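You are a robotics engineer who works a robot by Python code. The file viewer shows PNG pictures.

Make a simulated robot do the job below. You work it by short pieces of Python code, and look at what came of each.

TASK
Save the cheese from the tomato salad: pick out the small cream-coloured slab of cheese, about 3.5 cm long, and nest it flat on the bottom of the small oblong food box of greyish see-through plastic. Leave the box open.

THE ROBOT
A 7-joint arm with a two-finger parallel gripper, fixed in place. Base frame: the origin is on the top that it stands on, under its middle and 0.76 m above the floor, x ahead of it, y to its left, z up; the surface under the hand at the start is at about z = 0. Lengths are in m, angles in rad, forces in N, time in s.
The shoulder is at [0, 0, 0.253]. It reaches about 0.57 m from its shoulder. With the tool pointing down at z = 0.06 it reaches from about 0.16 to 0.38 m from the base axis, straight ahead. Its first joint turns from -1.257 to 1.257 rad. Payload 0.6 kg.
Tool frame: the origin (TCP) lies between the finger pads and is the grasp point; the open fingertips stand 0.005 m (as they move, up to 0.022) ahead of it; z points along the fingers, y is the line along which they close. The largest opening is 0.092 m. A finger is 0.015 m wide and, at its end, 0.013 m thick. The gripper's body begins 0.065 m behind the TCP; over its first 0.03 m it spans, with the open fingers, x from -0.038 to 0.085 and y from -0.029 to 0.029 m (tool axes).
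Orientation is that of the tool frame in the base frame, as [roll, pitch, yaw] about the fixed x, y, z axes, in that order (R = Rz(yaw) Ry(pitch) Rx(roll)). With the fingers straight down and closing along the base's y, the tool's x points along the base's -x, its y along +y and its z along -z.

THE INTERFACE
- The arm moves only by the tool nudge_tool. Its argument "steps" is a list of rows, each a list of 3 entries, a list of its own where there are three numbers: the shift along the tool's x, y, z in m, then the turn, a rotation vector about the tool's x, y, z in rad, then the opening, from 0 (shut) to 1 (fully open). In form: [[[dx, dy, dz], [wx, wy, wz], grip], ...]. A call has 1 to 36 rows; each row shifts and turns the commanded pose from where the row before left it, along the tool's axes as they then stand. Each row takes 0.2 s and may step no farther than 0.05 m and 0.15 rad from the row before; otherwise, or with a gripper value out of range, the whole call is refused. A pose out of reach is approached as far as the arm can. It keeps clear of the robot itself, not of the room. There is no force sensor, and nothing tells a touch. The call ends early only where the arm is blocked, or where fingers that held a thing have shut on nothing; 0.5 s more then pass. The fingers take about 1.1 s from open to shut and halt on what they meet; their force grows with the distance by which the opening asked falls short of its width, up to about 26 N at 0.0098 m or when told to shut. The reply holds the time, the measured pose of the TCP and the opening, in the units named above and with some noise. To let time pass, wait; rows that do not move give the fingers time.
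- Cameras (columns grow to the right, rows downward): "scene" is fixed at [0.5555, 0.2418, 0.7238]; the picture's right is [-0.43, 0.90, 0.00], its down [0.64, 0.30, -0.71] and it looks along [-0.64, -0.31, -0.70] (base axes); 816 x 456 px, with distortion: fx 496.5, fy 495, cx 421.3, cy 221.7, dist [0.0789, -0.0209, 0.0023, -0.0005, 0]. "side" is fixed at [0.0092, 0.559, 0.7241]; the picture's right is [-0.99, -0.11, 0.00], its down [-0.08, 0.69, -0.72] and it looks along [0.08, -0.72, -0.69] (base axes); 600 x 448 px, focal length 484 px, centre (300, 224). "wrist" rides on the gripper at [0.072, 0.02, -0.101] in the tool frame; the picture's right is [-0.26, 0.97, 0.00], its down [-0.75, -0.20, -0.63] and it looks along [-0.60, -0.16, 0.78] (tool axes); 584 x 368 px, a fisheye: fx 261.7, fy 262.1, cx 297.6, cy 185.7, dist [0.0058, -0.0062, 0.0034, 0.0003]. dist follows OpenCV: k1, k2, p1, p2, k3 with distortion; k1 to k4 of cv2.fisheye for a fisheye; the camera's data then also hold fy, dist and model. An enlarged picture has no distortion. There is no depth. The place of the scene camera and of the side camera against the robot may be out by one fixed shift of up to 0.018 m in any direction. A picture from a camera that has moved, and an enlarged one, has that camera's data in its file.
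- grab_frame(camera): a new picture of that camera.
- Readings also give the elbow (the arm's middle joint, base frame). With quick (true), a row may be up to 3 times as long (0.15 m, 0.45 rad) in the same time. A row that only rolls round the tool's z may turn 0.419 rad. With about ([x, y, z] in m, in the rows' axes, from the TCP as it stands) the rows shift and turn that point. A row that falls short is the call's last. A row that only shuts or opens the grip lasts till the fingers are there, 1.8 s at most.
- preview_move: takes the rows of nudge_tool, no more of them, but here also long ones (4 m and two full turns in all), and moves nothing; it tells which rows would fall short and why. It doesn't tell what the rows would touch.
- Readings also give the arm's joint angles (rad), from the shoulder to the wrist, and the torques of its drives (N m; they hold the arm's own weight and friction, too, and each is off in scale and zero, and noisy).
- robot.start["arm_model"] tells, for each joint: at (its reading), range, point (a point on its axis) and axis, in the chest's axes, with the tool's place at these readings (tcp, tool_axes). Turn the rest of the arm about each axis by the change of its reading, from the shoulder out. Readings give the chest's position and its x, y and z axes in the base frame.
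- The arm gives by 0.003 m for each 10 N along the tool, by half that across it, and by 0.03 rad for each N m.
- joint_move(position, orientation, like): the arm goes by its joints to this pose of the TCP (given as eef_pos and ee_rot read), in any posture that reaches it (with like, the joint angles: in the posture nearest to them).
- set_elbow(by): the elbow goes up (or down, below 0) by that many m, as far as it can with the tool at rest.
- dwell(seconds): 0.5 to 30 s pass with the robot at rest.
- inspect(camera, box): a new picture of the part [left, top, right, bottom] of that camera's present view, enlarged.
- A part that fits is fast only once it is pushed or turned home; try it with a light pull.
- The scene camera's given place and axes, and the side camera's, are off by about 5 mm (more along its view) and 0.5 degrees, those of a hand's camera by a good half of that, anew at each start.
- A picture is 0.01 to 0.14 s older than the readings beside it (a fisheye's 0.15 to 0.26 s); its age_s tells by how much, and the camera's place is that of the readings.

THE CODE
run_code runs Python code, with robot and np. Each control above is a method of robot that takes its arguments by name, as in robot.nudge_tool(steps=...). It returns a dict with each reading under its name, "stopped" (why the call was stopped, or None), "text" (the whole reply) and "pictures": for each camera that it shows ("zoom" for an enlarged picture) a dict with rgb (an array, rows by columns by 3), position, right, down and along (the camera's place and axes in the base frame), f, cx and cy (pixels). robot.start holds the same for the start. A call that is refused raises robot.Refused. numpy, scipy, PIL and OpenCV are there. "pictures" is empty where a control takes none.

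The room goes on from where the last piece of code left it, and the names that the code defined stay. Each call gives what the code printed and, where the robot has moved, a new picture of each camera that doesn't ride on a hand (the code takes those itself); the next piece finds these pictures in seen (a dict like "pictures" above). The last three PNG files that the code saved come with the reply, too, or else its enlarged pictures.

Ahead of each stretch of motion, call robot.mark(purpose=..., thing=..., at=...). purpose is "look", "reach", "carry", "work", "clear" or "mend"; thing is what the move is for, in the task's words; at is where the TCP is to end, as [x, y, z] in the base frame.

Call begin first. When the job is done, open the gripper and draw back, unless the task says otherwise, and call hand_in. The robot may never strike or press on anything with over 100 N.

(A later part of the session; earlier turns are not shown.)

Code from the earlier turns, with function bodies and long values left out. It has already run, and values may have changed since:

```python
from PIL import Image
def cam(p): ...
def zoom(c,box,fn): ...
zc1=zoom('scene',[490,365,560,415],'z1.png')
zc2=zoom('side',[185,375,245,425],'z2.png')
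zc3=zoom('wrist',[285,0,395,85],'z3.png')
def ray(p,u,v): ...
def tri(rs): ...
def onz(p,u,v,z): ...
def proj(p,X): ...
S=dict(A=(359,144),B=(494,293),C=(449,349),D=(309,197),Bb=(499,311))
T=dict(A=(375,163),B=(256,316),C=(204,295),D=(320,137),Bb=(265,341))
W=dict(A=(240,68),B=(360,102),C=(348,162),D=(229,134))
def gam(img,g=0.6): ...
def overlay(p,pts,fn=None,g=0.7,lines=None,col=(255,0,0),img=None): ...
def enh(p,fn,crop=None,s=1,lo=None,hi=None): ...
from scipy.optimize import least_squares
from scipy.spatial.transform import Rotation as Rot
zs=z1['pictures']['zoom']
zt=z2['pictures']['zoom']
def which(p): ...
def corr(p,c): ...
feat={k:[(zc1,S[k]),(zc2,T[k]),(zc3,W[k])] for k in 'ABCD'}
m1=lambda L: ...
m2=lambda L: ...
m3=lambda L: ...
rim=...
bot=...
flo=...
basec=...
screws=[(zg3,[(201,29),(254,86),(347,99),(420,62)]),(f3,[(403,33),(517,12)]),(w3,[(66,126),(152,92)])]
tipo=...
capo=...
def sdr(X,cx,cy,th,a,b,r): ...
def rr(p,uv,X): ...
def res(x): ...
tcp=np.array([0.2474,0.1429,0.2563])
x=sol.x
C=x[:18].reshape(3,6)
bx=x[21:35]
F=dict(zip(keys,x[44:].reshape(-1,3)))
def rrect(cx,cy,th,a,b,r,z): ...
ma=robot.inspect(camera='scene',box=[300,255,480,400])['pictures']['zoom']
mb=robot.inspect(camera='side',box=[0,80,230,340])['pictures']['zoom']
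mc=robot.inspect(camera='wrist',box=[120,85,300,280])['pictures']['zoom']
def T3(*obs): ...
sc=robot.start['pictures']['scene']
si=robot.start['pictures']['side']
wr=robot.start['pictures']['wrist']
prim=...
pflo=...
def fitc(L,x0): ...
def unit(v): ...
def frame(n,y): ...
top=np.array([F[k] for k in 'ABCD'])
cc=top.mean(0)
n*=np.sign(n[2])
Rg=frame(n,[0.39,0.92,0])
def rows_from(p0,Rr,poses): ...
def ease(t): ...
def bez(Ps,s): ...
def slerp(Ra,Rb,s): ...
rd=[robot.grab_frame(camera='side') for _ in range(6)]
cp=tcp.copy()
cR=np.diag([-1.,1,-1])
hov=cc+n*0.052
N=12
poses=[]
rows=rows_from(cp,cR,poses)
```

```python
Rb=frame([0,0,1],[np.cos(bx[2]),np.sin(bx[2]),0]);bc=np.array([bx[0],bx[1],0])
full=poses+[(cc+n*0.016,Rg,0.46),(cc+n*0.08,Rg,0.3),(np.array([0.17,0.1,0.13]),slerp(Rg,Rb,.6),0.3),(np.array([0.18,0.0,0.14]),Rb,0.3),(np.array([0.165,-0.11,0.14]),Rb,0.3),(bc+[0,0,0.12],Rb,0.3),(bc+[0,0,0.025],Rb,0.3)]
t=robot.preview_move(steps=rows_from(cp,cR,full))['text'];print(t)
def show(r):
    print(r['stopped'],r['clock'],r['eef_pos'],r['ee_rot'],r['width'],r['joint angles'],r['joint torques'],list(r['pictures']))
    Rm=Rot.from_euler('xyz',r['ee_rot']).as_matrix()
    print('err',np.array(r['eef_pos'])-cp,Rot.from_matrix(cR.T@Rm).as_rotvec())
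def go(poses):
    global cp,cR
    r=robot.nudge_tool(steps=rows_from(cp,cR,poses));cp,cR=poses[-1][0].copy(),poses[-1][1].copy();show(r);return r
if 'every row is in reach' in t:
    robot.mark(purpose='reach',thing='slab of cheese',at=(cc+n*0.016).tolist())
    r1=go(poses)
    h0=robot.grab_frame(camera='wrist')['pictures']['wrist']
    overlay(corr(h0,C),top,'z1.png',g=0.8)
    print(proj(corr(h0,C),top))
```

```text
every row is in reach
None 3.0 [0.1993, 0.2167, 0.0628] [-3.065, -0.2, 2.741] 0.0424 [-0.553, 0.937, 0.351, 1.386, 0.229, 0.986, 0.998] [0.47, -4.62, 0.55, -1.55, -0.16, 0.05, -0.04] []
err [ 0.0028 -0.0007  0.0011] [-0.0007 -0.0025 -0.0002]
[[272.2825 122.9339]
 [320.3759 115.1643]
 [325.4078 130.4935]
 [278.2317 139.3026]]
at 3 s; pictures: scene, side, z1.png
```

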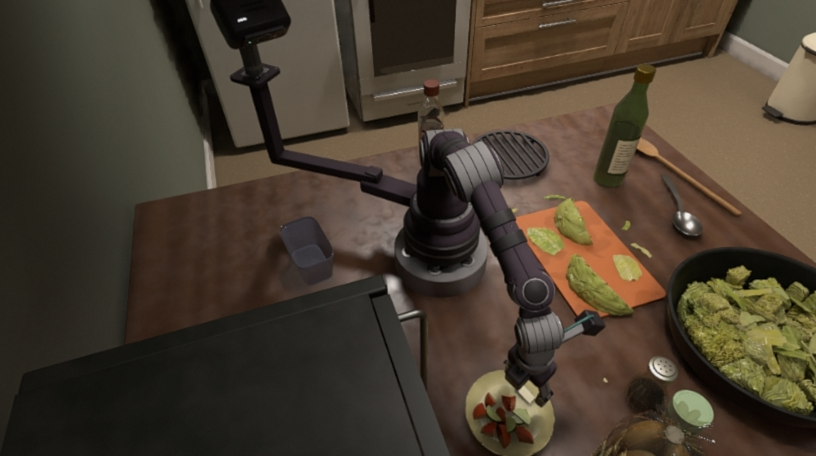

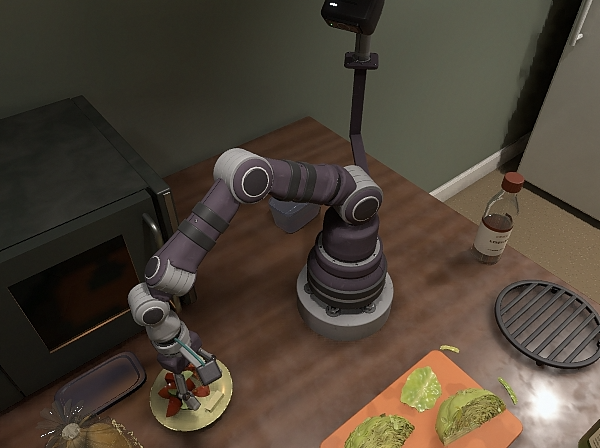

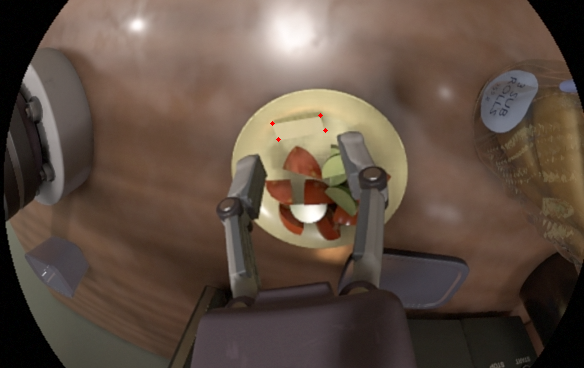

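```python
h1=robot.inspect(camera='wrist',box=[255,90,345,160])['pictures']['zoom']
h2=robot.inspect(camera='wrist',box=[205,140,295,230])['pictures']['zoom']
h3=robot.inspect(camera='wrist',box=[320,115,410,205])['pictures']['zoom']
h4=robot.inspect(camera='side',box=[155,360,245,430])['pictures']['zoom']
h5=robot.inspect(camera='scene',box=[485,355,575,420])['pictures']['zoom']
print([h['position'] for h in (h0,h1,h2,h3)])
enh(h1,'z1.png',None,1.8,hi=250)
Image.fromarray(np.hstack([gam(h2['rgb'],0.7),gam(h3['rgb'],0.7)])).save('z2.png')
Image.fromarray(np.hstack([gam(h4['rgb'],0.7),gam(h5['rgb'],0.7)[:448]])).save('z3.png')
print(h1['rgb'].shape,h2['rgb'].shape,h4['rgb'].shape)
```

```text
[array([0.1615, 0.2611, 0.1751]), array([0.1615, 0.2611, 0.1751]), array([0.1615, 0.2611, 0.1751]), array([0.1615, 0.2611, 0.1751])]
(584, 584, 3) (584, 584, 3) (448, 600, 3)
at 3 s; pictures: z1.png, z2.png, z3.png
```

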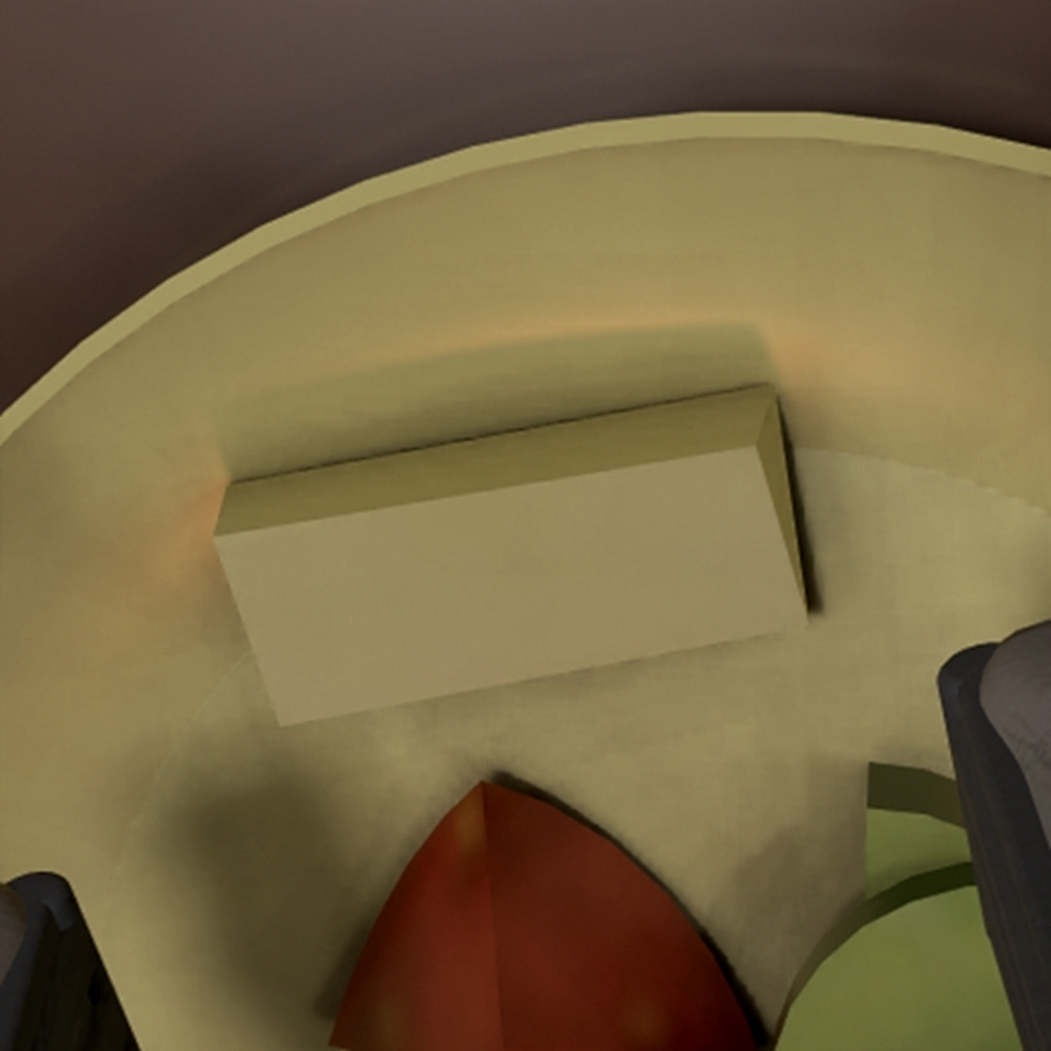

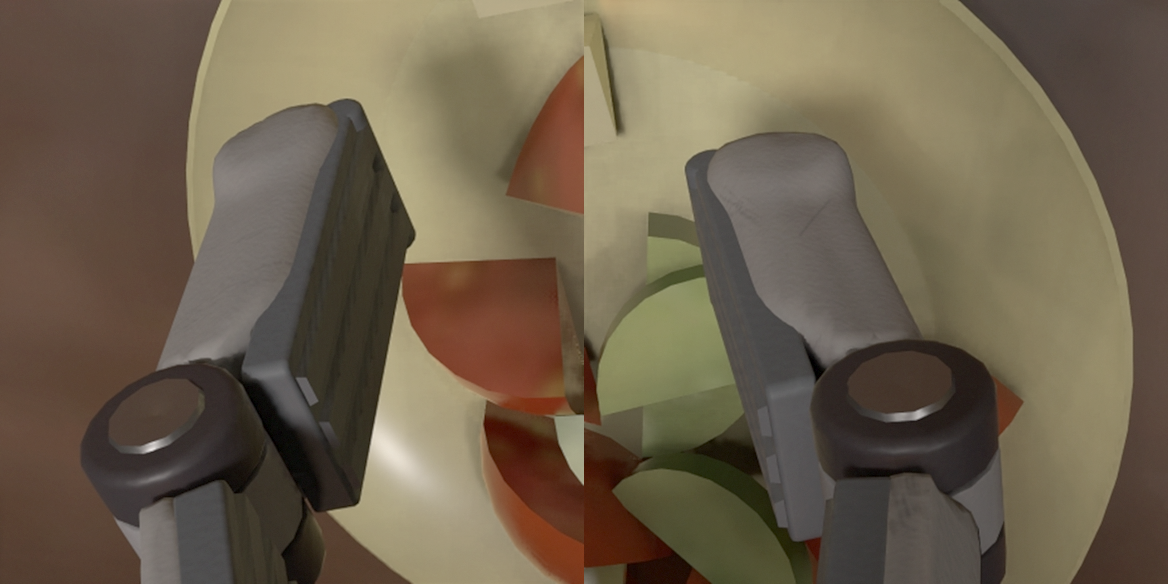

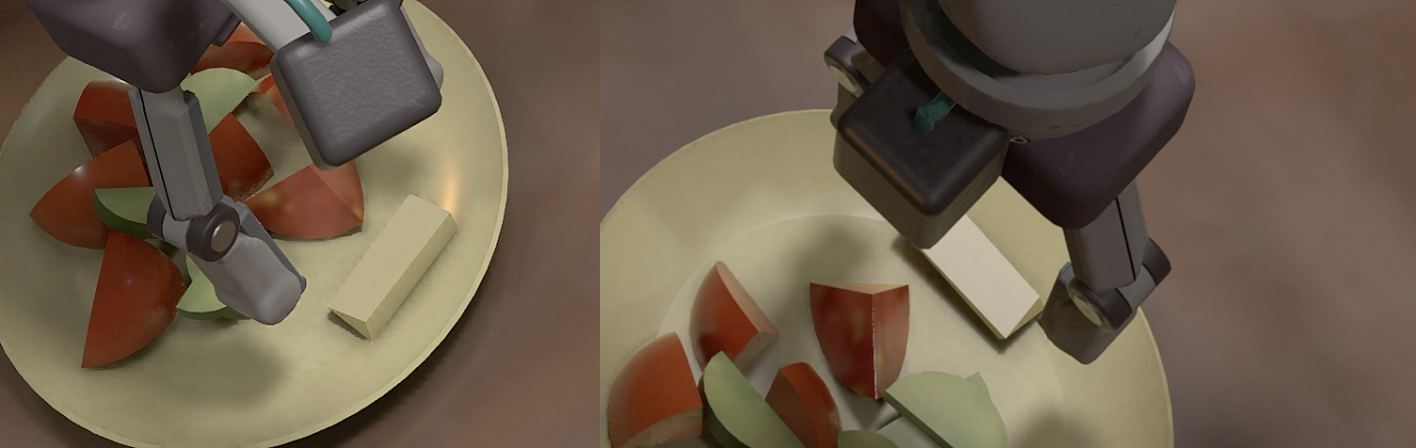

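```python
S.update(A=(359.1,144),B=(494.6,293.4),C=(450.3,348.6),D=(308,197.1),Bb=(501.7,308.6))
T.update(A=(375.7,164.2),B=(258,316.2),C=(203,294.5),D=(319.2,136.7),Bb=(265,342.5))
H={k:(a/1.8,b/1.8) for k,(a,b) in dict(A=(213,538),B=(755,446),C=(809,625),D=(281,726),Bb=(773,384),Ab=(229,483),t2=(483,782),t1=(329,1043)).items()}
for k in 'ABCD': feat[k]=[(zc1,S[k]),(zc2,T[k]),(zc3,W[k]),(h1,H[k])]
feat['Bb']=[(zc1,S['Bb']),(zc2,T['Bb']),(h1,H['Bb'])]
feat['Ab']=[(zc2,(385.7,184.5)),(h1,H['Ab'])]
for k in('t1','t2'): feat[k]=feat[k][:3]+[(h1,H[k])]
keys=list(feat)
def Aof(p): return np.stack([p['right'],p['down'],p['along']],1)
Rt0=np.diag([-1.,1,-1]);Act=Rt0.T@Aof(wr);pct=Rt0.T@(wr['position']-tcp)
def toolof(p):
    R_=Rot.from_matrix(Aof(p)@np.linalg.inv(Act)).as_matrix();return p['position']-R_@pct,R_
TP=[toolof(wr),toolof(h0)];print(pct,TP[1][0]-cp,Rot.from_matrix(cR.T@TP[1][1]).as_rotvec())
tipo2=[[(p,uv,-sx,sy) for p,uv,sx,sy in tipo],[(h2,(356,99),1,-1),(h2,(416,236),-1,-1),(h3,(101,160),1,1),(h4,(305,283),1,1),(h5,(439,322),-1,1)]]
capo2=[[(p,uv,-sx,sy) for p,uv,sx,sy in capo],[(h2,(155,413),1,-1),(h3,(315,383),1,1),(h4,(222,236),1,1),(h5,(488,310),-1,1),(h5,(242,74),-1,-1)]]
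def toolc(j,D): return TP[j][0]+D[j,:3],Rot.from_rotvec(D[j,3:]).as_matrix()@TP[j][1]
def corr2(p,c,D):
    q=corr(p,c)
    if which(p)==2:
        j=0 if np.allclose(p['position'],wr['position'],atol=3e-3) else 1
        Rd=Rot.from_rotvec(D[j,3:]).as_matrix()
        q['position']=TP[j][0]+D[j,:3]+Rd@(q['position']-TP[j][0])
        for k in('right','down','along'): q[k]=Rd@q[k]
    return q
def res2(x):
    c=x[:18].reshape(3,6);sh=x[18:21];bx=x[21:35];ex=x[35:44];D=x[44:56].reshape(2,6);dg=x[56:58];F=x[58:].reshape(-1,3)
    cache={}
    def Q(p):
        if id(p) not in cache: cache[id(p)]=corr2(p,c,D)
        return cache[id(p)]
    r=[sh/0.01,(c[0,:3]-sh)/0.004,(c[1,:3]-sh)/0.004,c[2,:3]/0.002,c[0,3:]/0.006,c[1,3:]/0.006,c[2,3:]/0.004,D[:,:3]/0.001,D[:,3:]/0.003]
    for k,X in zip(keys,F):
        for p,uv in feat[k]: r.append(rr(Q(p),uv,X)/0.0003)
    for L,z,abr,s in((rim,bx[3],bx[4:7],0.0006),(bot,0.001,bx[7:10],0.001),(flo,bx[10],bx[11:14],0.001)):
        for p,U in L: r.append([sdr(onz(Q(p),*uv,z),*bx[:3],*abr)/s for uv in U])
    r.append((bx[11:13]-bx[7:9]+0.002)/0.001)
    for p,U in basec: r.append([(np.linalg.norm(onz(Q(p),*uv,0)[:2])-ex[0])/0.001 for uv in U])
    for p,U in screws: r.append([(np.linalg.norm(onz(Q(p),*uv,ex[2])[:2])-ex[1])/0.0005 for uv in U])
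    for j in(0,1):
        t,R_=toolc(j,D)
        for p,uv,sx,sy in tipo2[j]: r.append(rr(Q(p),uv,t+R_@[sx*ex[3],sy*(ex[4]-j*dg[0]),-ex[5]+j*dg[1]])/0.0005)
        for p,uv,sx,sy in capo2[j]: r.append(rr(Q(p),uv,t+R_@[sx*ex[6],sy*(ex[7]-j*dg[0]),-ex[8]+j*dg[1]])/0.0003)
    r.append((ex[3:6]-[0.0075,0.046,-0.0045])/0.001)
    return np.concatenate([np.ravel(a) for a in r])
F.setdefault('Ab',F['A']-[0,0,0.006])
x0=np.concatenate([x[:44],np.zeros(12),[0.025,0.015]]+[F[k] for k in keys])
sol=least_squares(res2,x0,x_scale=0.01,loss='soft_l1');y=sol.x
C=y[:18].reshape(3,6);bx=y[21:35];ex=y[35:44];D=y[44:56].reshape(2,6);dg=y[56:58];F=dict(zip(keys,y[58:].reshape(-1,3)))
print(sol.cost,len(sol.fun),np.abs(sol.fun).max());print(C);print(D);print('box',bx);print(ex,dg)
t1_,R1_=toolc(1,D)
for k in F: print(k,F[k],R1_.T@(F[k]-t1_))
prim2=[prim[0],prim[1],(h1,[(a/1.8,b/1.8) for a,b in [(0,415),(168,280),(362,183),(590,122),(820,112),(1040,145)]]),(h2,[(187,180),(200,65),(330,537)]),(h3,[(1133-584,340),(1090-584,160),(1000-584,45),(1100-584,530)])]
pflo2=pflo+[(h1,[(a/1.8,b/1.8) for a,b in [(800,447),(930,467),(1040,505),(240,662),(165,760),(120,865)]]),(h3,[(930-584,290),(900-584,205)])]
def fitc(L,x0):
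    L=[(corr2(p,C,D),U) for p,U in L]
    f=lambda x:np.array([np.linalg.norm(onz(p,*uv,x[2])[:2]-x[:2])-x[3] for p,U in L for uv in U])
    s=least_squares(f,x0,loss='soft_l1',f_scale=0.0003);return s.x,np.abs(s.fun).max()
prm,e1=fitc(prim2,[0.22,0.21,0.015,0.07]);pfl,e2=fitc(pflo2,[0.22,0.21,0.005,0.045]);print(prm,e1,pfl,e2)
```

```text
[ 0.0722  0.0184 -0.1027] [ 0.0015 -0.0003  0.0002] [ 0.0002 -0.0034 -0.0003]
44.74569876349849 357 4.794079233076398
[[ 0.0075 -0.0096 -0.0135 -0.0027 -0.002   0.0008]
 [ 0.0066 -0.0123 -0.0141  0.0008 -0.0003  0.0006]
 [-0.001  -0.0018  0.0014  0.0043  0.0038  0.001 ]]
[[ 0.0003 -0.0002 -0.     -0.0009 -0.0002  0.0002]
 [-0.0006  0.0004  0.0002  0.0007  0.0003 -0.0016]]
box [ 0.1095 -0.2124  0.9485  0.0646  0.0596  0.034   0.0195  0.0477  0.0274
  0.0148  0.0017  0.0449  0.0257  0.0152]
[ 0.0844  0.0463  0.1514  0.0075  0.0465 -0.0039  0.0088  0.0559  0.0349] [0.0249 0.0156]
A [0.173  0.206  0.0133] [ 0.0079 -0.0161  0.0528]
B [0.187  0.2335 0.0108] [0.0054 0.0147 0.0524]
C [0.1978 0.2298 0.0085] [-0.0062  0.0155  0.0524]
D [0.1843 0.2014 0.0113] [-0.0045 -0.016   0.0523]
Bb [0.1859 0.2354 0.0053] [0.006  0.0165 0.058 ]
t1 [0.2033 0.1891 0.0074] [-0.027  -0.0199  0.0521]
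t2 [0.1947 0.2081 0.007 ] [-0.0121 -0.0055  0.0543]
t3 [0.224  0.2098 0.0133] [-0.0366  0.0065  0.042 ]
t4 [0.2504 0.2506 0.0082] [-0.0458  0.0546  0.0417]
t5 [0.2743 0.2161 0.0084] [-0.0805  0.0316  0.0361]
t6 [0.2046 0.1703 0.0027] [-0.0364 -0.0365  0.0562]
t7 [0.2145 0.1867 0.0035] [-0.0389 -0.0176  0.0535]
Ab [0.1716 0.2071 0.0084] [ 0.0086 -0.0153  0.0579]
[0.2231 0.2066 0.0123 0.0626] 0.0038770968345188256 [0.223  0.207  0.0032 0.043 ] 0.0012541959368170333
at 3 s; pictures: none, as the robot has not moved
```

```python
def platez(X):
    r=np.linalg.norm(X[...,:2]-pfl[:2],axis=-1);return np.interp(r,[0,0.043,0.0612,0.0626,0.0627],[pfl[2],pfl[2],prm[2],prm[2],0])
def tipz(w_): return 0.0045+np.sqrt(0.05**2-(w_/2+0.0098-0.018)**2)-np.sqrt(0.05**2-(0.0559-0.018)**2)
def fpts(w_,rnd):
    out=[]
    for s in(-1,1):
        for a in np.linspace(-0.0075+rnd*.5,0.0075-rnd*.5,5):
            for b in np.linspace(0,0.013-rnd,5): out.append([a,s*(w_/2+b),tipz(w_)])
    return np.array(out)
top=np.array([F[k] for k in 'ABCD']);cc=top.mean(0)
for rnd in (0,0.002):
  for wo in (0.0424,0.038):
    best=[]
    for dx in (0,-0.002,-0.004):
        bb=[]
        for ax in np.arange(-0.12,0.121,0.02):
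            for ay in np.arange(-0.16,0.241,0.04):
                R_=R1_@Rot.from_rotvec([ax,ay,0]).as_matrix();p=cc+R_[:,0]*dx-R_[:,2]*0.018
                P_=np.vstack([fpts(w_,rnd) for w_ in np.linspace(wo,0.031,4)])
                for it in range(5):
                    X=p+P_@R_.T;p=p+R_[:,2]*np.min(X[:,2]-platez(X))
                b=tipz(0.031)-(top-p)@R_[:,2]
                bb.append((min((b[0]+b[3])/2,(b[1]+b[2])/2),round(ax,2),round(ay,2),b*1000))
                if abs(ax)<1e-6 and abs(ay)<1e-6: b0=b*1000
        bb.sort(key=lambda t:-t[0]);print(rnd,wo,dx,'now',b0.round(1),'best',bb[0][1:3],bb[0][3].round(1))
```

```text
0 0.0424 0 now [1.5 1.9 1.9 2. ] best (np.float64(-0.02), np.float64(0.16)) [2.5 2.7 4.6 5. ]
0 0.0424 -0.002 now [1.9 2.3 2.3 2.4] best (np.float64(-0.04), np.float64(0.12)) [3.4 2.8 4.2 5.3]
0 0.0424 -0.004 now [2.3 2.7 2.8 2.8] best (np.float64(-0.04), np.float64(0.04)) [3.8 3.  3.5 4.7]
0 0.038 0 now [1.7 2.1 2.1 2.2] best (np.float64(-0.02), np.float64(0.16)) [2.6 2.8 4.6 5. ]
0 0.038 -0.002 now [2.1 2.5 2.5 2.6] best (np.float64(-0.04), np.float64(0.12)) [3.4 2.8 4.2 5.3]
0 0.038 -0.004 now [2.5 2.9 3.  3. ] best (np.float64(-0.02), np.float64(0.04)) [3.2 3.1 3.6 4.2]
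0.002 0.0424 0 now [2.4 2.8 2.8 2.9] best (np.float64(-0.02), np.float64(0.16)) [3.1 3.3 5.1 5.5]
0.002 0.0424 -0.002 now [2.8 3.2 3.2 3.3] best (np.float64(-0.02), np.float64(0.08)) [3.5 3.5 4.4 5. ]
0.002 0.0424 -0.004 now [3.2 3.6 3.6 3.7] best (np.float64(-0.02), np.float64(0.0)) [4.2 3.9 3.9 4.6]
0.002 0.038 0 now [2.5 2.9 3.  3. ] best (np.float64(-0.04), np.float64(0.16)) [3.8 3.3 5.2 6.2]
0.002 0.038 -0.002 now [3.  3.4 3.4 3.5] best (np.float64(-0.02), np.float64(0.08)) [3.5 3.5 4.4 5. ]
0.002 0.038 -0.004 now [3.4 3.8 3.8 3.9] best (np.float64(-0.02), np.float64(0.0)) [4.3 4.  4.1 4.8]
at 3 s; pictures: none, as the robot has not moved
```

```python
RG=R1_@Rot.from_rotvec([-0.025,0.07,0]).as_matrix()
pG=cc+RG[:,0]*(-0.002)+RG[:,1]*0.0004-RG[:,2]*0.018
P_=np.vstack([fpts(w_,0.0015) for w_ in np.linspace(0.039,0.031,4)])
for it in range(6):
    X=pG+P_@RG.T;pG=pG+RG[:,2]*np.min(X[:,2]-platez(X))
print(pG,(tipz(0.031)-(top-pG)@RG[:,2])*1000, t1_-cp)
off=t1_-cp
tgt=pG-off;Rtg=cR@R1_.T@RG
N=6;poses=[]
for i in range(1,N+1):
    s=ease(i/N)
    poses.append((bez([cp,tgt-RG[:,2]*0.018,tgt],s),slerp(cR,Rtg,min(1,s*1.4)),0.42))
robot.mark(purpose='reach',thing='slab of cheese',at=tgt.tolist())
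r2=go(poses)
g0=robot.grab_frame(camera='wrist')['pictures']['wrist']
g1=robot.inspect(camera='wrist',box=[225,100,375,220])['pictures']['zoom']
g2=robot.inspect(camera='side',box=[170,370,250,430])['pictures']['zoom']
g3=robot.inspect(camera='scene',box=[485,360,575,420])['pictures']['zoom']
print(toolof(g0)[0]-cp)
enh(g1,'z1.png',None,1.8,hi=230)
Image.fromarray(np.hstack([gam(g2['rgb'],0.7),gam(g3['rgb'],0.7)[:448]])).save('z2.png')
```

```text
[0.1921 0.2163 0.0272] [3.5426 3.3235 4.1531 4.8768] [0.0009 0.0001 0.0004]
None 4.5 [0.1909, 0.2164, 0.029] [-3.085, -0.274, 2.74] 0.0393 [-0.494, 1.063, 0.374, 1.381, 0.169, 0.901, 0.983] [0.57, -3.04, 0.16, -1.35, -0.07, -0.1, -0.05] []
err [-0.0003  0.0002  0.0023] [ 0.0042  0.0014 -0.004 ]
[0.0007 0.0005 0.0018]
at 5 s; pictures: scene, side, z1.png, z2.png
```

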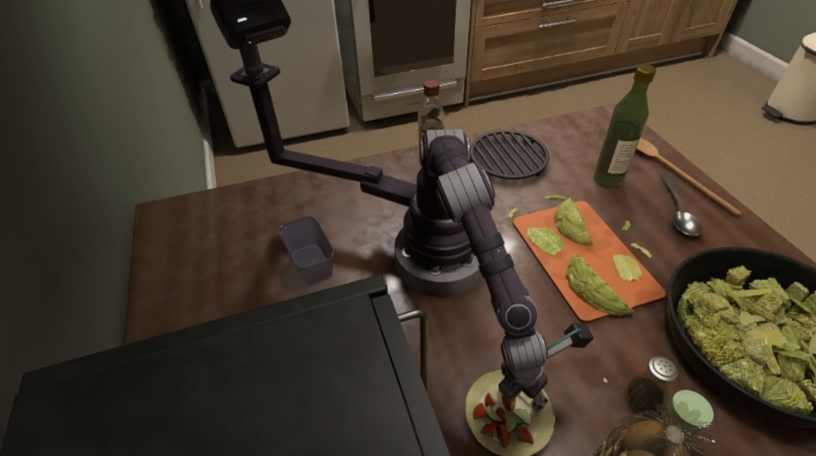

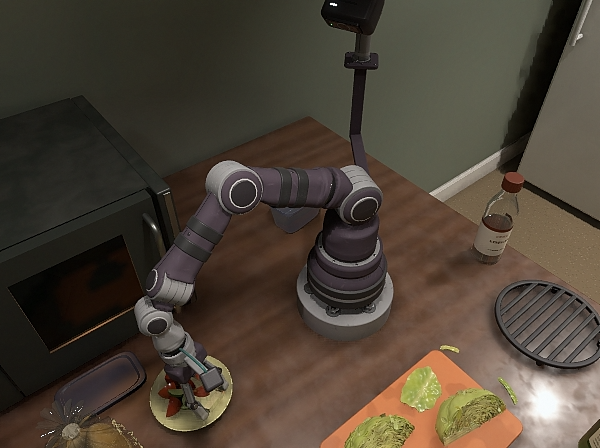

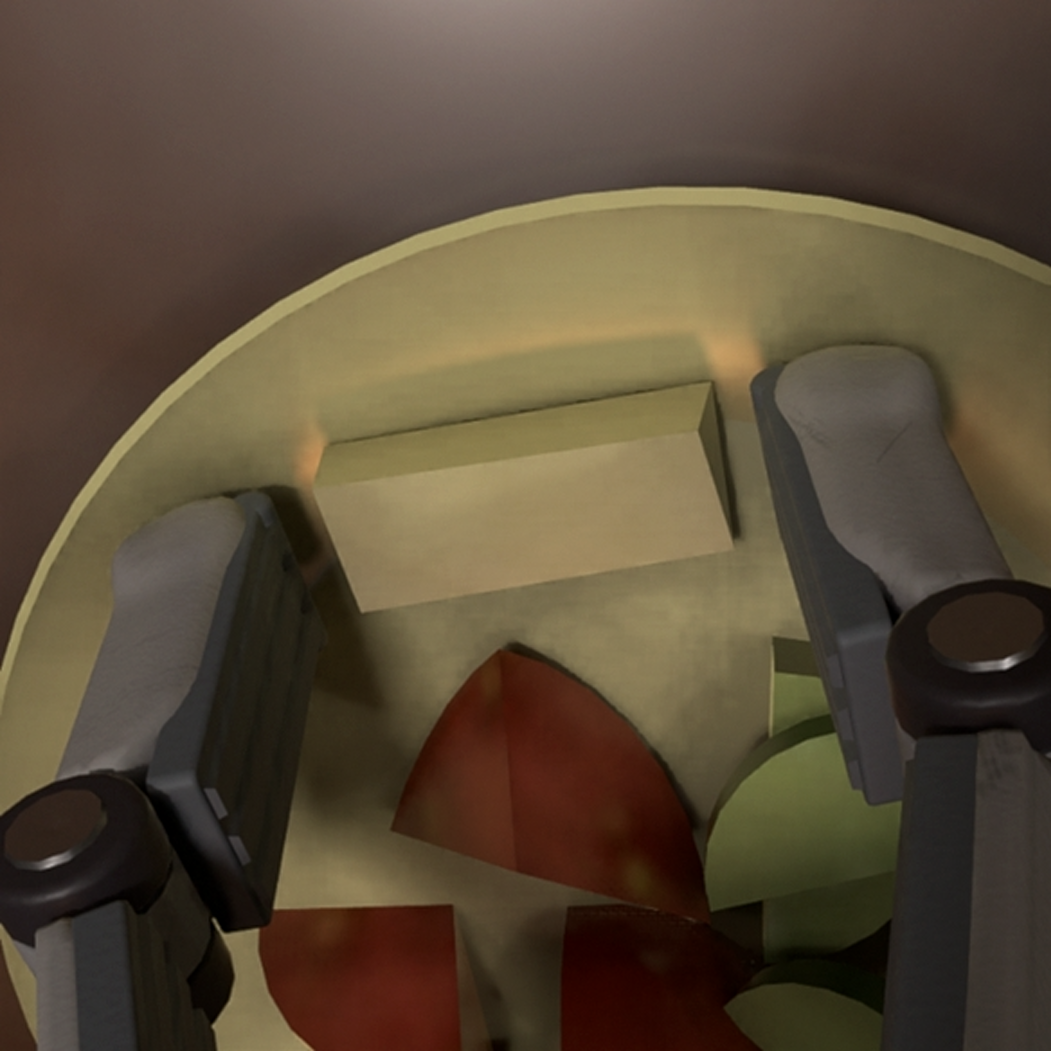

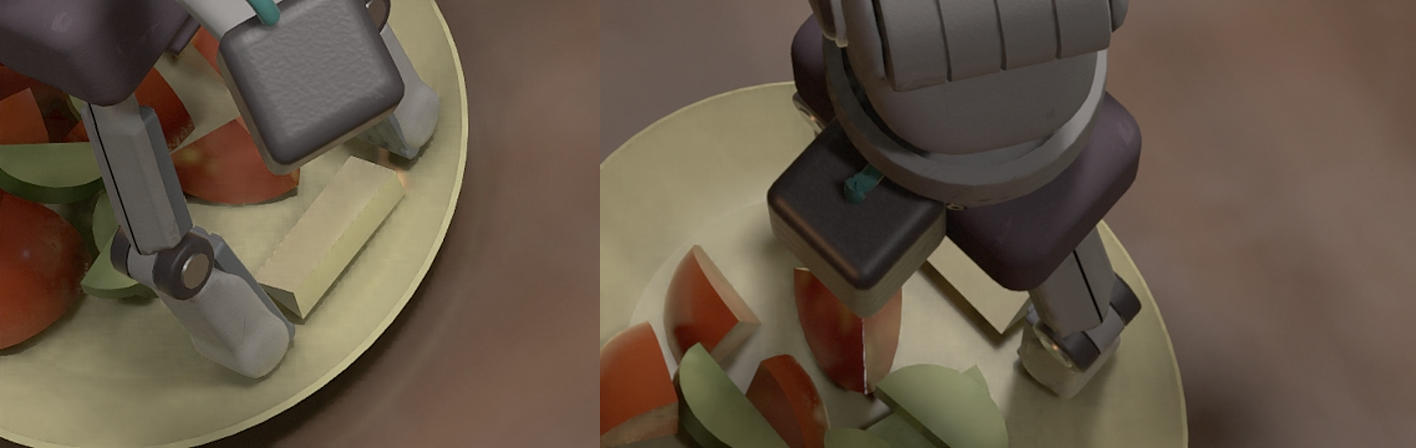

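```python
G={k:(a/1.8,b/1.8) for k,(a,b) in dict(A=(314,487),B=(698,431),C=(733,549),D=(361,612),Bb=(710,382),Ab=(326,446),t2=(503,649),t1=(391,829),t3=(712,921)).items()}
def wcam(p,d):
    t,R_=toolof(p);q=corr(p,C);Rd=Rot.from_rotvec(d[3:]).as_matrix()
    q['position']=t+d[:3]+Rd@(q['position']-t)
    for k in('right','down','along'): q[k]=Rd@q[k]
    return q,t+d[:3],Rd@R_
def f(d):
    q,t,R_=wcam(g1,d[:6]);e=d[6:]
    r=[d[:3]/0.001,d[3:6]/0.003]+[rr(q,G[k],F[k])/0.0002 for k in G]
    s=corr(g2,C)
    for p,uv,sx,sy in[(q,(263/1.8,491/1.8),1,-1),(q,(328/1.8,638/1.8),-1,-1),(q,(751/1.8,381/1.8),1,1),(s,(413,158),1,-1),(s,(295,328),1,1)]: r.append(rr(p,uv,t+R_@[sx*ex[3],sy*(ex[4]-e[0]),-ex[5]+e[1]])/0.0005)
    for p,uv,sx,sy in[(q,(55/1.8,827/1.8),1,-1),(q,(985/1.8,628/1.8),1,1),(s,(195,269),1,1)]: r.append(rr(p,uv,t+R_@[sx*ex[6],sy*(ex[7]-e[0]),-ex[8]+e[1]])/0.0003)
    return np.concatenate(r)
s=least_squares(f,[0,0,0,0,0,0,0.026,0.016],x_scale=0.001);print(s.x,s.cost,np.abs(s.fun).max())
q,t2_,R2_=wcam(g1,s.x[:6]);print(t2_,t2_-pG,'tip z',-ex[5]+s.x[7])
for k in G: print(k,R2_.T@(F[k]-t2_))
X=t2_+fpts(0.0393,0)@R2_.T;print(((X[:,2]-platez(X))*1000).reshape(2,5,5).round(1))
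print(proj(corr(g2,C),[F[k] for k in ['A','B','C','D','Bb','Ab']]))
g4=robot.inspect(camera='side',box=[185,375,245,425])['pictures']['zoom']
Image.fromarray(np.hstack([g4['rgb'],np.clip(np.abs(g4['rgb'].astype(int)-zc2['rgb'])*4,0,255).astype(np.uint8)])).save('z1.png')
```

```text
[-0.0011  0.0002  0.0004 -0.0005  0.0001  0.0005  0.0265  0.0157] 12.386056908676673 2.856770868907444
[0.1908 0.2169 0.029 ] [-0.0012  0.0006  0.0019] tip z 0.019584576779179425
A [ 0.0074 -0.0159  0.0194]
B [0.0047 0.015  0.0194]
C [-0.0069  0.0157  0.0185]
D [-0.0049 -0.0158  0.018 ]
Bb [0.0048 0.0166 0.0251]
Ab [ 0.0077 -0.0151  0.0245]
t2 [-0.0127 -0.0054  0.0196]
t1 [-0.0274 -0.0198  0.0159]
t3 [-0.0363  0.0067  0.0057]
[[[5.1 5.3 5.  4.  3. ]
  [6.1 5.5 4.7 3.8 2.8]
  [5.8 5.1 4.3 3.5 2.6]
  [5.2 4.6 3.9 3.1 2.3]
  [4.7 4.1 3.4 2.7 1.9]]

 [[2.9 2.7 2.6 2.4 2.2]
  [3.9 3.8 3.6 3.1 1.9]
  [5.  4.5 3.6 2.6 1.5]
  [4.7 3.9 3.  2.1 1. ]
  [4.  3.3 2.4 1.5 0.5]]]
[[400.6536 173.6963]
 [302.202  301.0527]
 [255.7465 282.8707]
 [352.8769 151.4556]
 [308.3928 323.2918]
 [408.664  191.0142]]
at 5 s; pictures: z1.png
```

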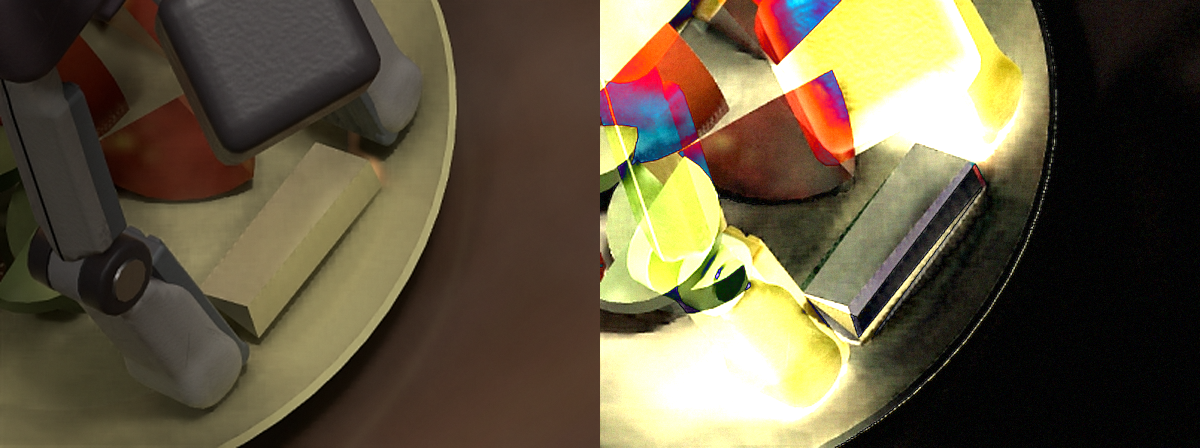

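```python
enh(g4,'z1.png',[140,80,440,420],3,hi=200)
g5=robot.inspect(camera='scene',box=[490,365,560,415])['pictures']['zoom']
Image.fromarray(np.vstack([gam(g5['rgb'],0.7),np.clip(np.abs(g5['rgb'].astype(int)-zc1['rgb'])*4,0,255).astype(np.uint8)])).save('z2.png')
```

```text
at 5 s; pictures: z1.png, z2.png
```

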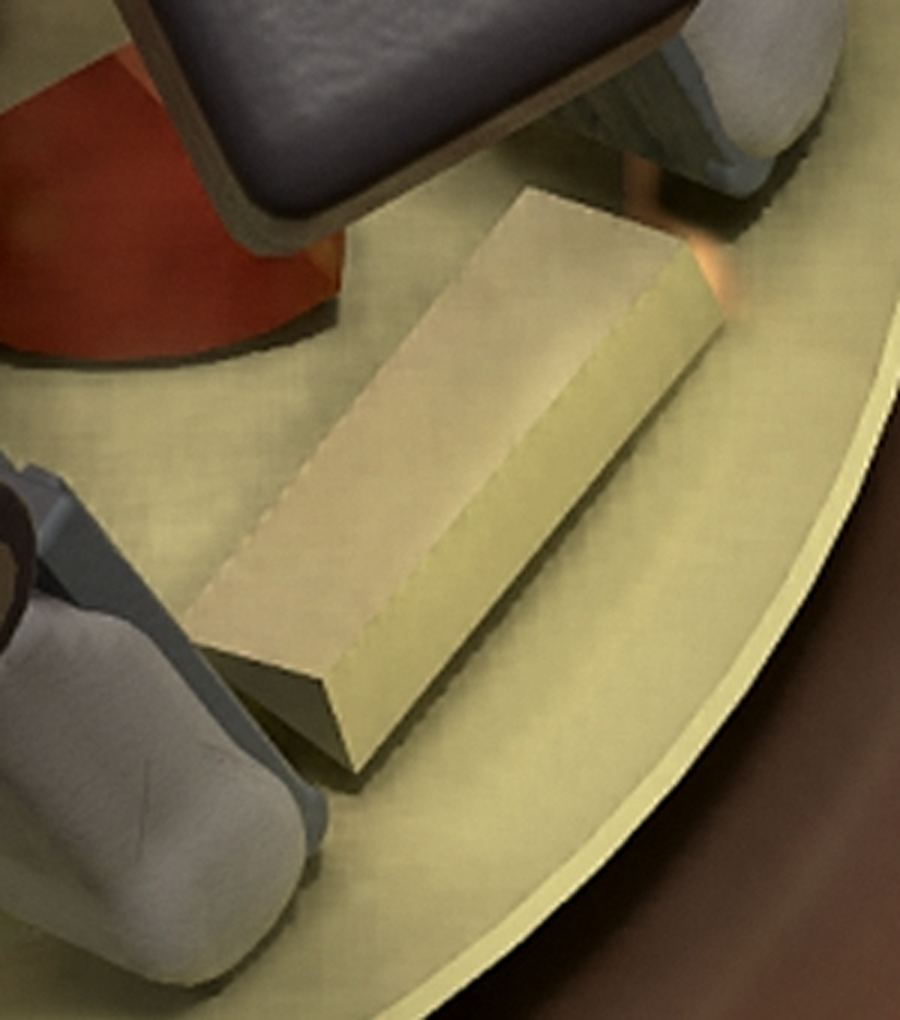

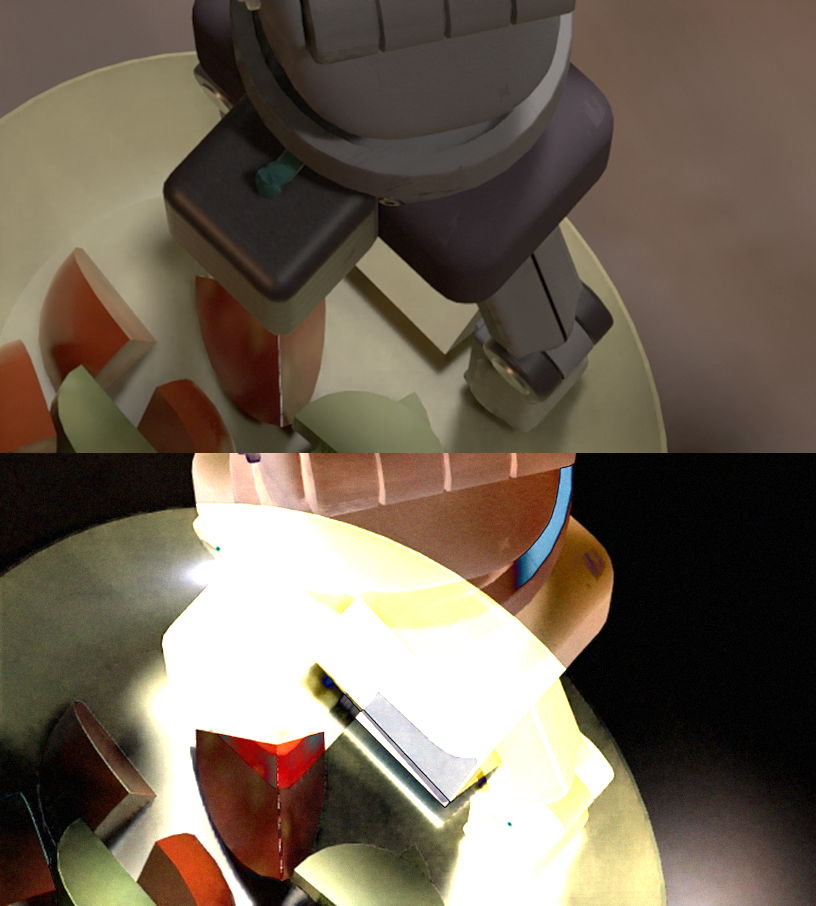

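```python
G4={k:(a/3+140,b/3+80) for k,(a,b) in dict(A=(690,241),B=(323,679),D=(528,186),Bb=(357,773),Ab=(725,320),t2=(338,292)).items()}
ck=['A','B','C','D','Bb','Ab'];M0={k:F[k]-cc for k in ck}
rimg=[(a/1.8,b/1.8) for a,b in [(25,590),(118,442),(255,315),(437,225),(700,186),(900,212),(1040,257)]]
def f(d):
    q,t,R_=wcam(g1,d[:6]);e=d[6:8];Rc=Rot.from_rotvec(d[11:14]).as_matrix()
    FF=dict(F);FF.update({k:cc+d[8:11]+Rc@M0[k] for k in ck})
    r=[d[:3]/0.001,d[3:6]/0.003]+[rr(q,G[k],FF[k])/0.0002 for k in G]+[rr(corr(g4,C),G4[k],FF[k])/0.0002 for k in G4]+[rr(corr(g5,C),(445,353),FF['C'])/0.0002]
    r.append([(np.linalg.norm(onz(q,*uv,prm[2])[:2]-prm[:2])-prm[3])/0.0004 for uv in rimg])
    s=corr(g2,C)
    for p,uv,sx,sy in[(q,(263/1.8,491/1.8),1,-1),(q,(328/1.8,638/1.8),-1,-1),(q,(751/1.8,381/1.8),1,1),(s,(413,158),1,-1),(s,(295,328),1,1)]: r.append(rr(p,uv,t+R_@[sx*ex[3],sy*(ex[4]-e[0]),-ex[5]+e[1]])/0.0005)
    for p,uv,sx,sy in[(q,(55/1.8,827/1.8),1,-1),(q,(985/1.8,628/1.8),1,1),(s,(195,269),1,1),(corr(g5,C),(509,374),-1,1)]: r.append(rr(p,uv,t+R_@[sx*ex[6],sy*(ex[7]-e[0]),-ex[8]+e[1]])/0.0003)
    f.FF=FF
    return np.concatenate(r)
s=least_squares(f,[0,0,0,0,0,0,0.026,0.016,0,0,0,0,0,0],x_scale=0.001);print(s.x,s.cost,np.abs(s.fun).max());f(s.x);F2=f.FF
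q,t2_,R2_=wcam(g1,s.x[:6]);print(t2_,t2_-pG,'tip z',-ex[5]+s.x[7])
for k in G: print(k,F2[k],R2_.T@(F2[k]-t2_))
X=t2_+fpts(0.0393,0)@R2_.T;print(((X[:,2]-platez(X))*1000).reshape(2,5,5).round(1))
```

```text
[-0.0003 -0.0003 -0.0007  0.0021 -0.0007 -0.0035  0.0265  0.0159  0.001
 -0.0005 -0.0004  0.123   0.1066 -0.013 ] 23.34139837812947 2.3103321295644963
[0.1916 0.2164 0.0279] [-0.0004  0.      0.0007] tip z 0.019802382005772952
A [0.1741 0.2055 0.0128] [ 0.0073 -0.0159  0.0186]
B [0.1882 0.2329 0.0122] [0.005  0.0149 0.0169]
C [0.1987 0.2295 0.0083] [-0.0066  0.0158  0.0176]
D [0.1851 0.201  0.009 ] [-0.0051 -0.0157  0.019 ]
Bb [0.1867 0.2355 0.0071] [0.0059 0.0169 0.0224]
Ab [0.1722 0.2072 0.0082] [ 0.0083 -0.0148  0.0236]
t2 [0.1947 0.2081 0.007 ] [-0.0115 -0.0053  0.0187]
t1 [0.2033 0.1891 0.0074] [-0.0262 -0.0197  0.015 ]
t3 [0.224  0.2098 0.0133] [-0.0351  0.0069  0.0049]
[[[ 3.9  4.1  4.   3.   2. ]
  [ 4.9  4.6  3.7  2.8  1.8]
  [ 4.9  4.2  3.4  2.5  1.6]
  [ 4.4  3.7  3.   2.2  1.3]
  [ 3.9  3.2  2.6  1.8  1. ]]

 [[ 1.8  1.7  1.5  1.3  1.2]
  [ 2.9  2.7  2.5  2.3  1.3]
  [ 3.9  3.7  3.   2.   0.9]
  [ 4.1  3.3  2.5  1.5  0.5]
  [ 3.4  2.7  1.9  0.9 -0. ]]]
at 5 s; pictures: none, as the robot has not moved
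```

```python
robot.mark(purpose='reach',thing='slab of cheese',at=(cp+cR@[-0.0012,0,0.0005]).tolist())
pa=cp+cR@[-0.0012,0,0.0005];Ra=cR@Rot.from_rotvec([-0.015,0,0]).as_matrix()
r3=go([(pa,Ra,0.38),(pa,Ra,0.315)])
k1=robot.inspect(camera='wrist',box=[225,100,375,220])['pictures']['zoom']
k2=robot.inspect(camera='side',box=[185,375,245,425])['pictures']['zoom']
print(toolof(k1)[0]-cp)
enh(k1,'z1.png',None,1.8,hi=230);enh(k2,'z2.png',[140,80,440,420],3,hi=200);
```

```text
None 5.2 [0.1925, 0.2145, 0.0274] [-3.102, -0.273, 2.736] 0.0319 [-0.48, 1.052, 0.38, 1.41, 0.162, 0.867, 0.986] [0.46, -3.31, 0.44, -1.05, -0.21, -0.25, -0.07] []
err [ 0.0004 -0.0013  0.0015] [ 0.0011  0.0006 -0.0001]
[0.0004 0.0009 0.0009]
at 5 s; pictures: scene, side, z1.png, z2.png
```

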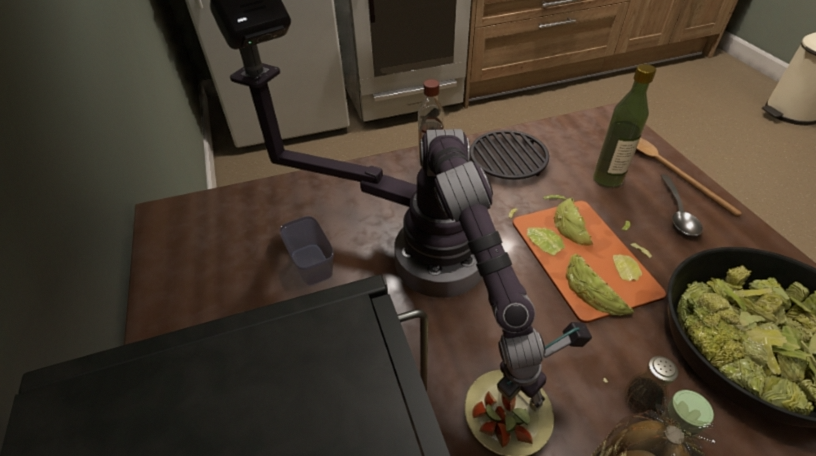

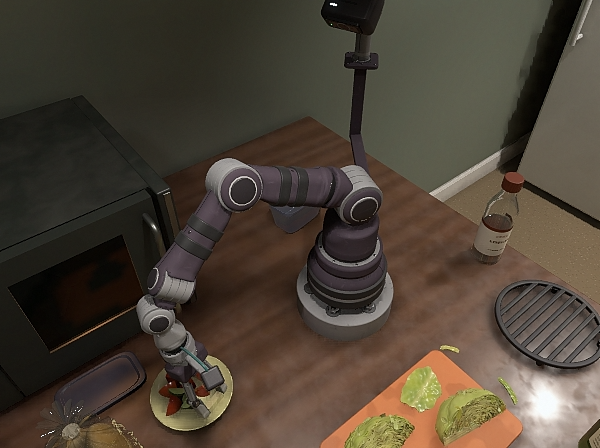

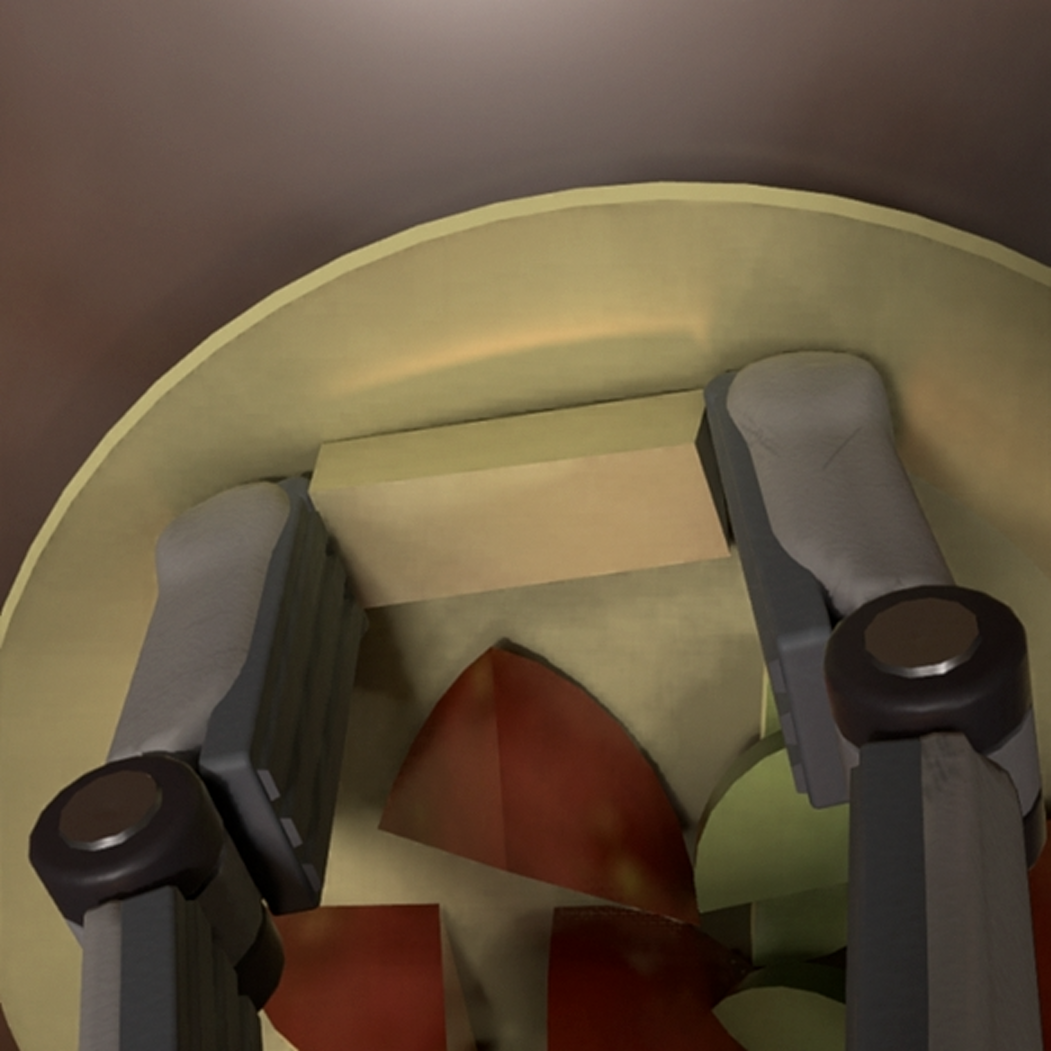

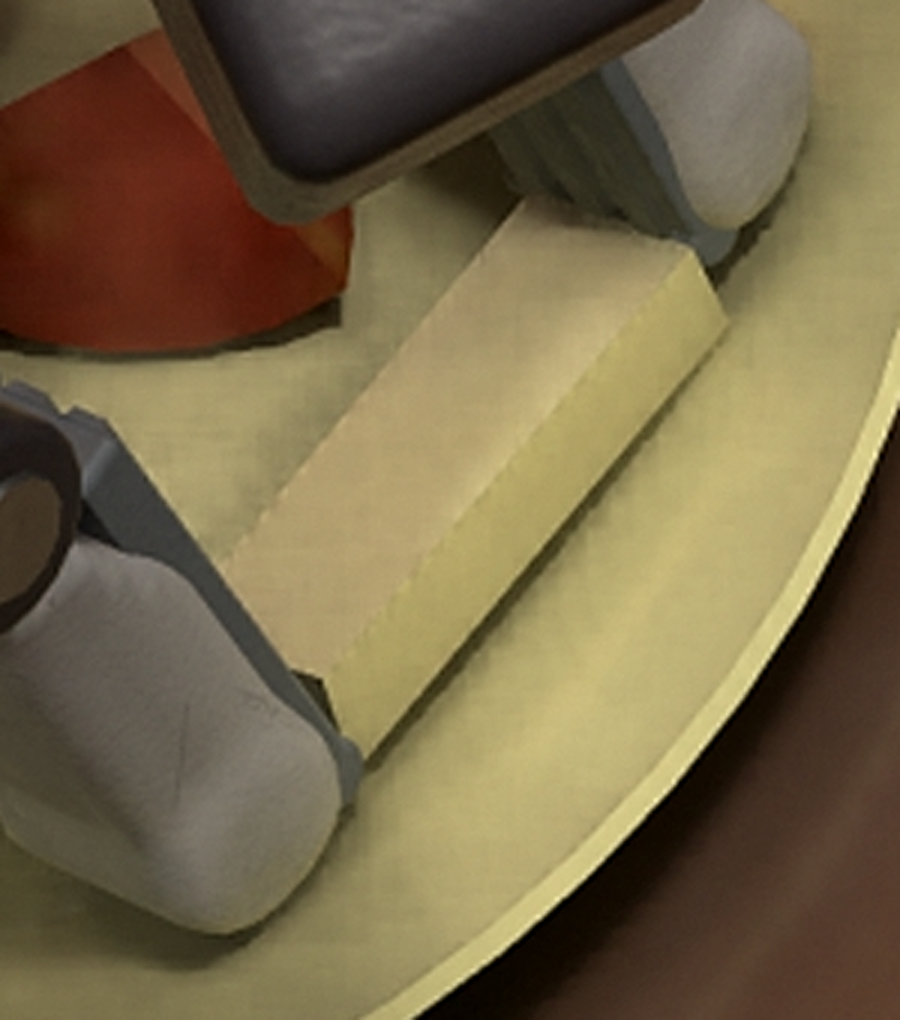

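```python
robot.mark(purpose='carry',thing='slab of cheese',at=[float(bx[0]),float(bx[1]),0.027])
N=4;p0=cp.copy();up=unit([0.03,0,1])
r4=go([(p0+up*0.04*ease(i/N),cR,0.315) for i in range(1,N+1)])
l1=robot.inspect(camera='wrist',box=[225,100,375,220])['pictures']['zoom']
l2=robot.inspect(camera='side',box=[175,360,245,420])['pictures']['zoom']
l3=robot.inspect(camera='scene',box=[485,355,575,420])['pictures']['zoom']
print(toolof(l1)[0]-cp)
enh(l1,'z1.png',None,1.8,hi=230);enh(l2,'z2.png',None,2,hi=200);enh(l3,'z3.png',None,1.5,hi=200);
```

```text
None 6.5 [0.1927, 0.214, 0.0639] [-3.104, -0.271, 2.736] 0.0319 [-0.452, 0.92, 0.414, 1.445, 0.169, 0.963, 1.005] [-0.15, -5.33, 0.88, -2.12, -0.09, 0.2, 0.02] []
err [-0.0006 -0.0018 -0.002 ] [-0.0009 -0.0014 -0.    ]
[ 0.0005 -0.001  -0.0008]
at 7 s; pictures: scene, side, z1.png, z2.png, z3.png
```

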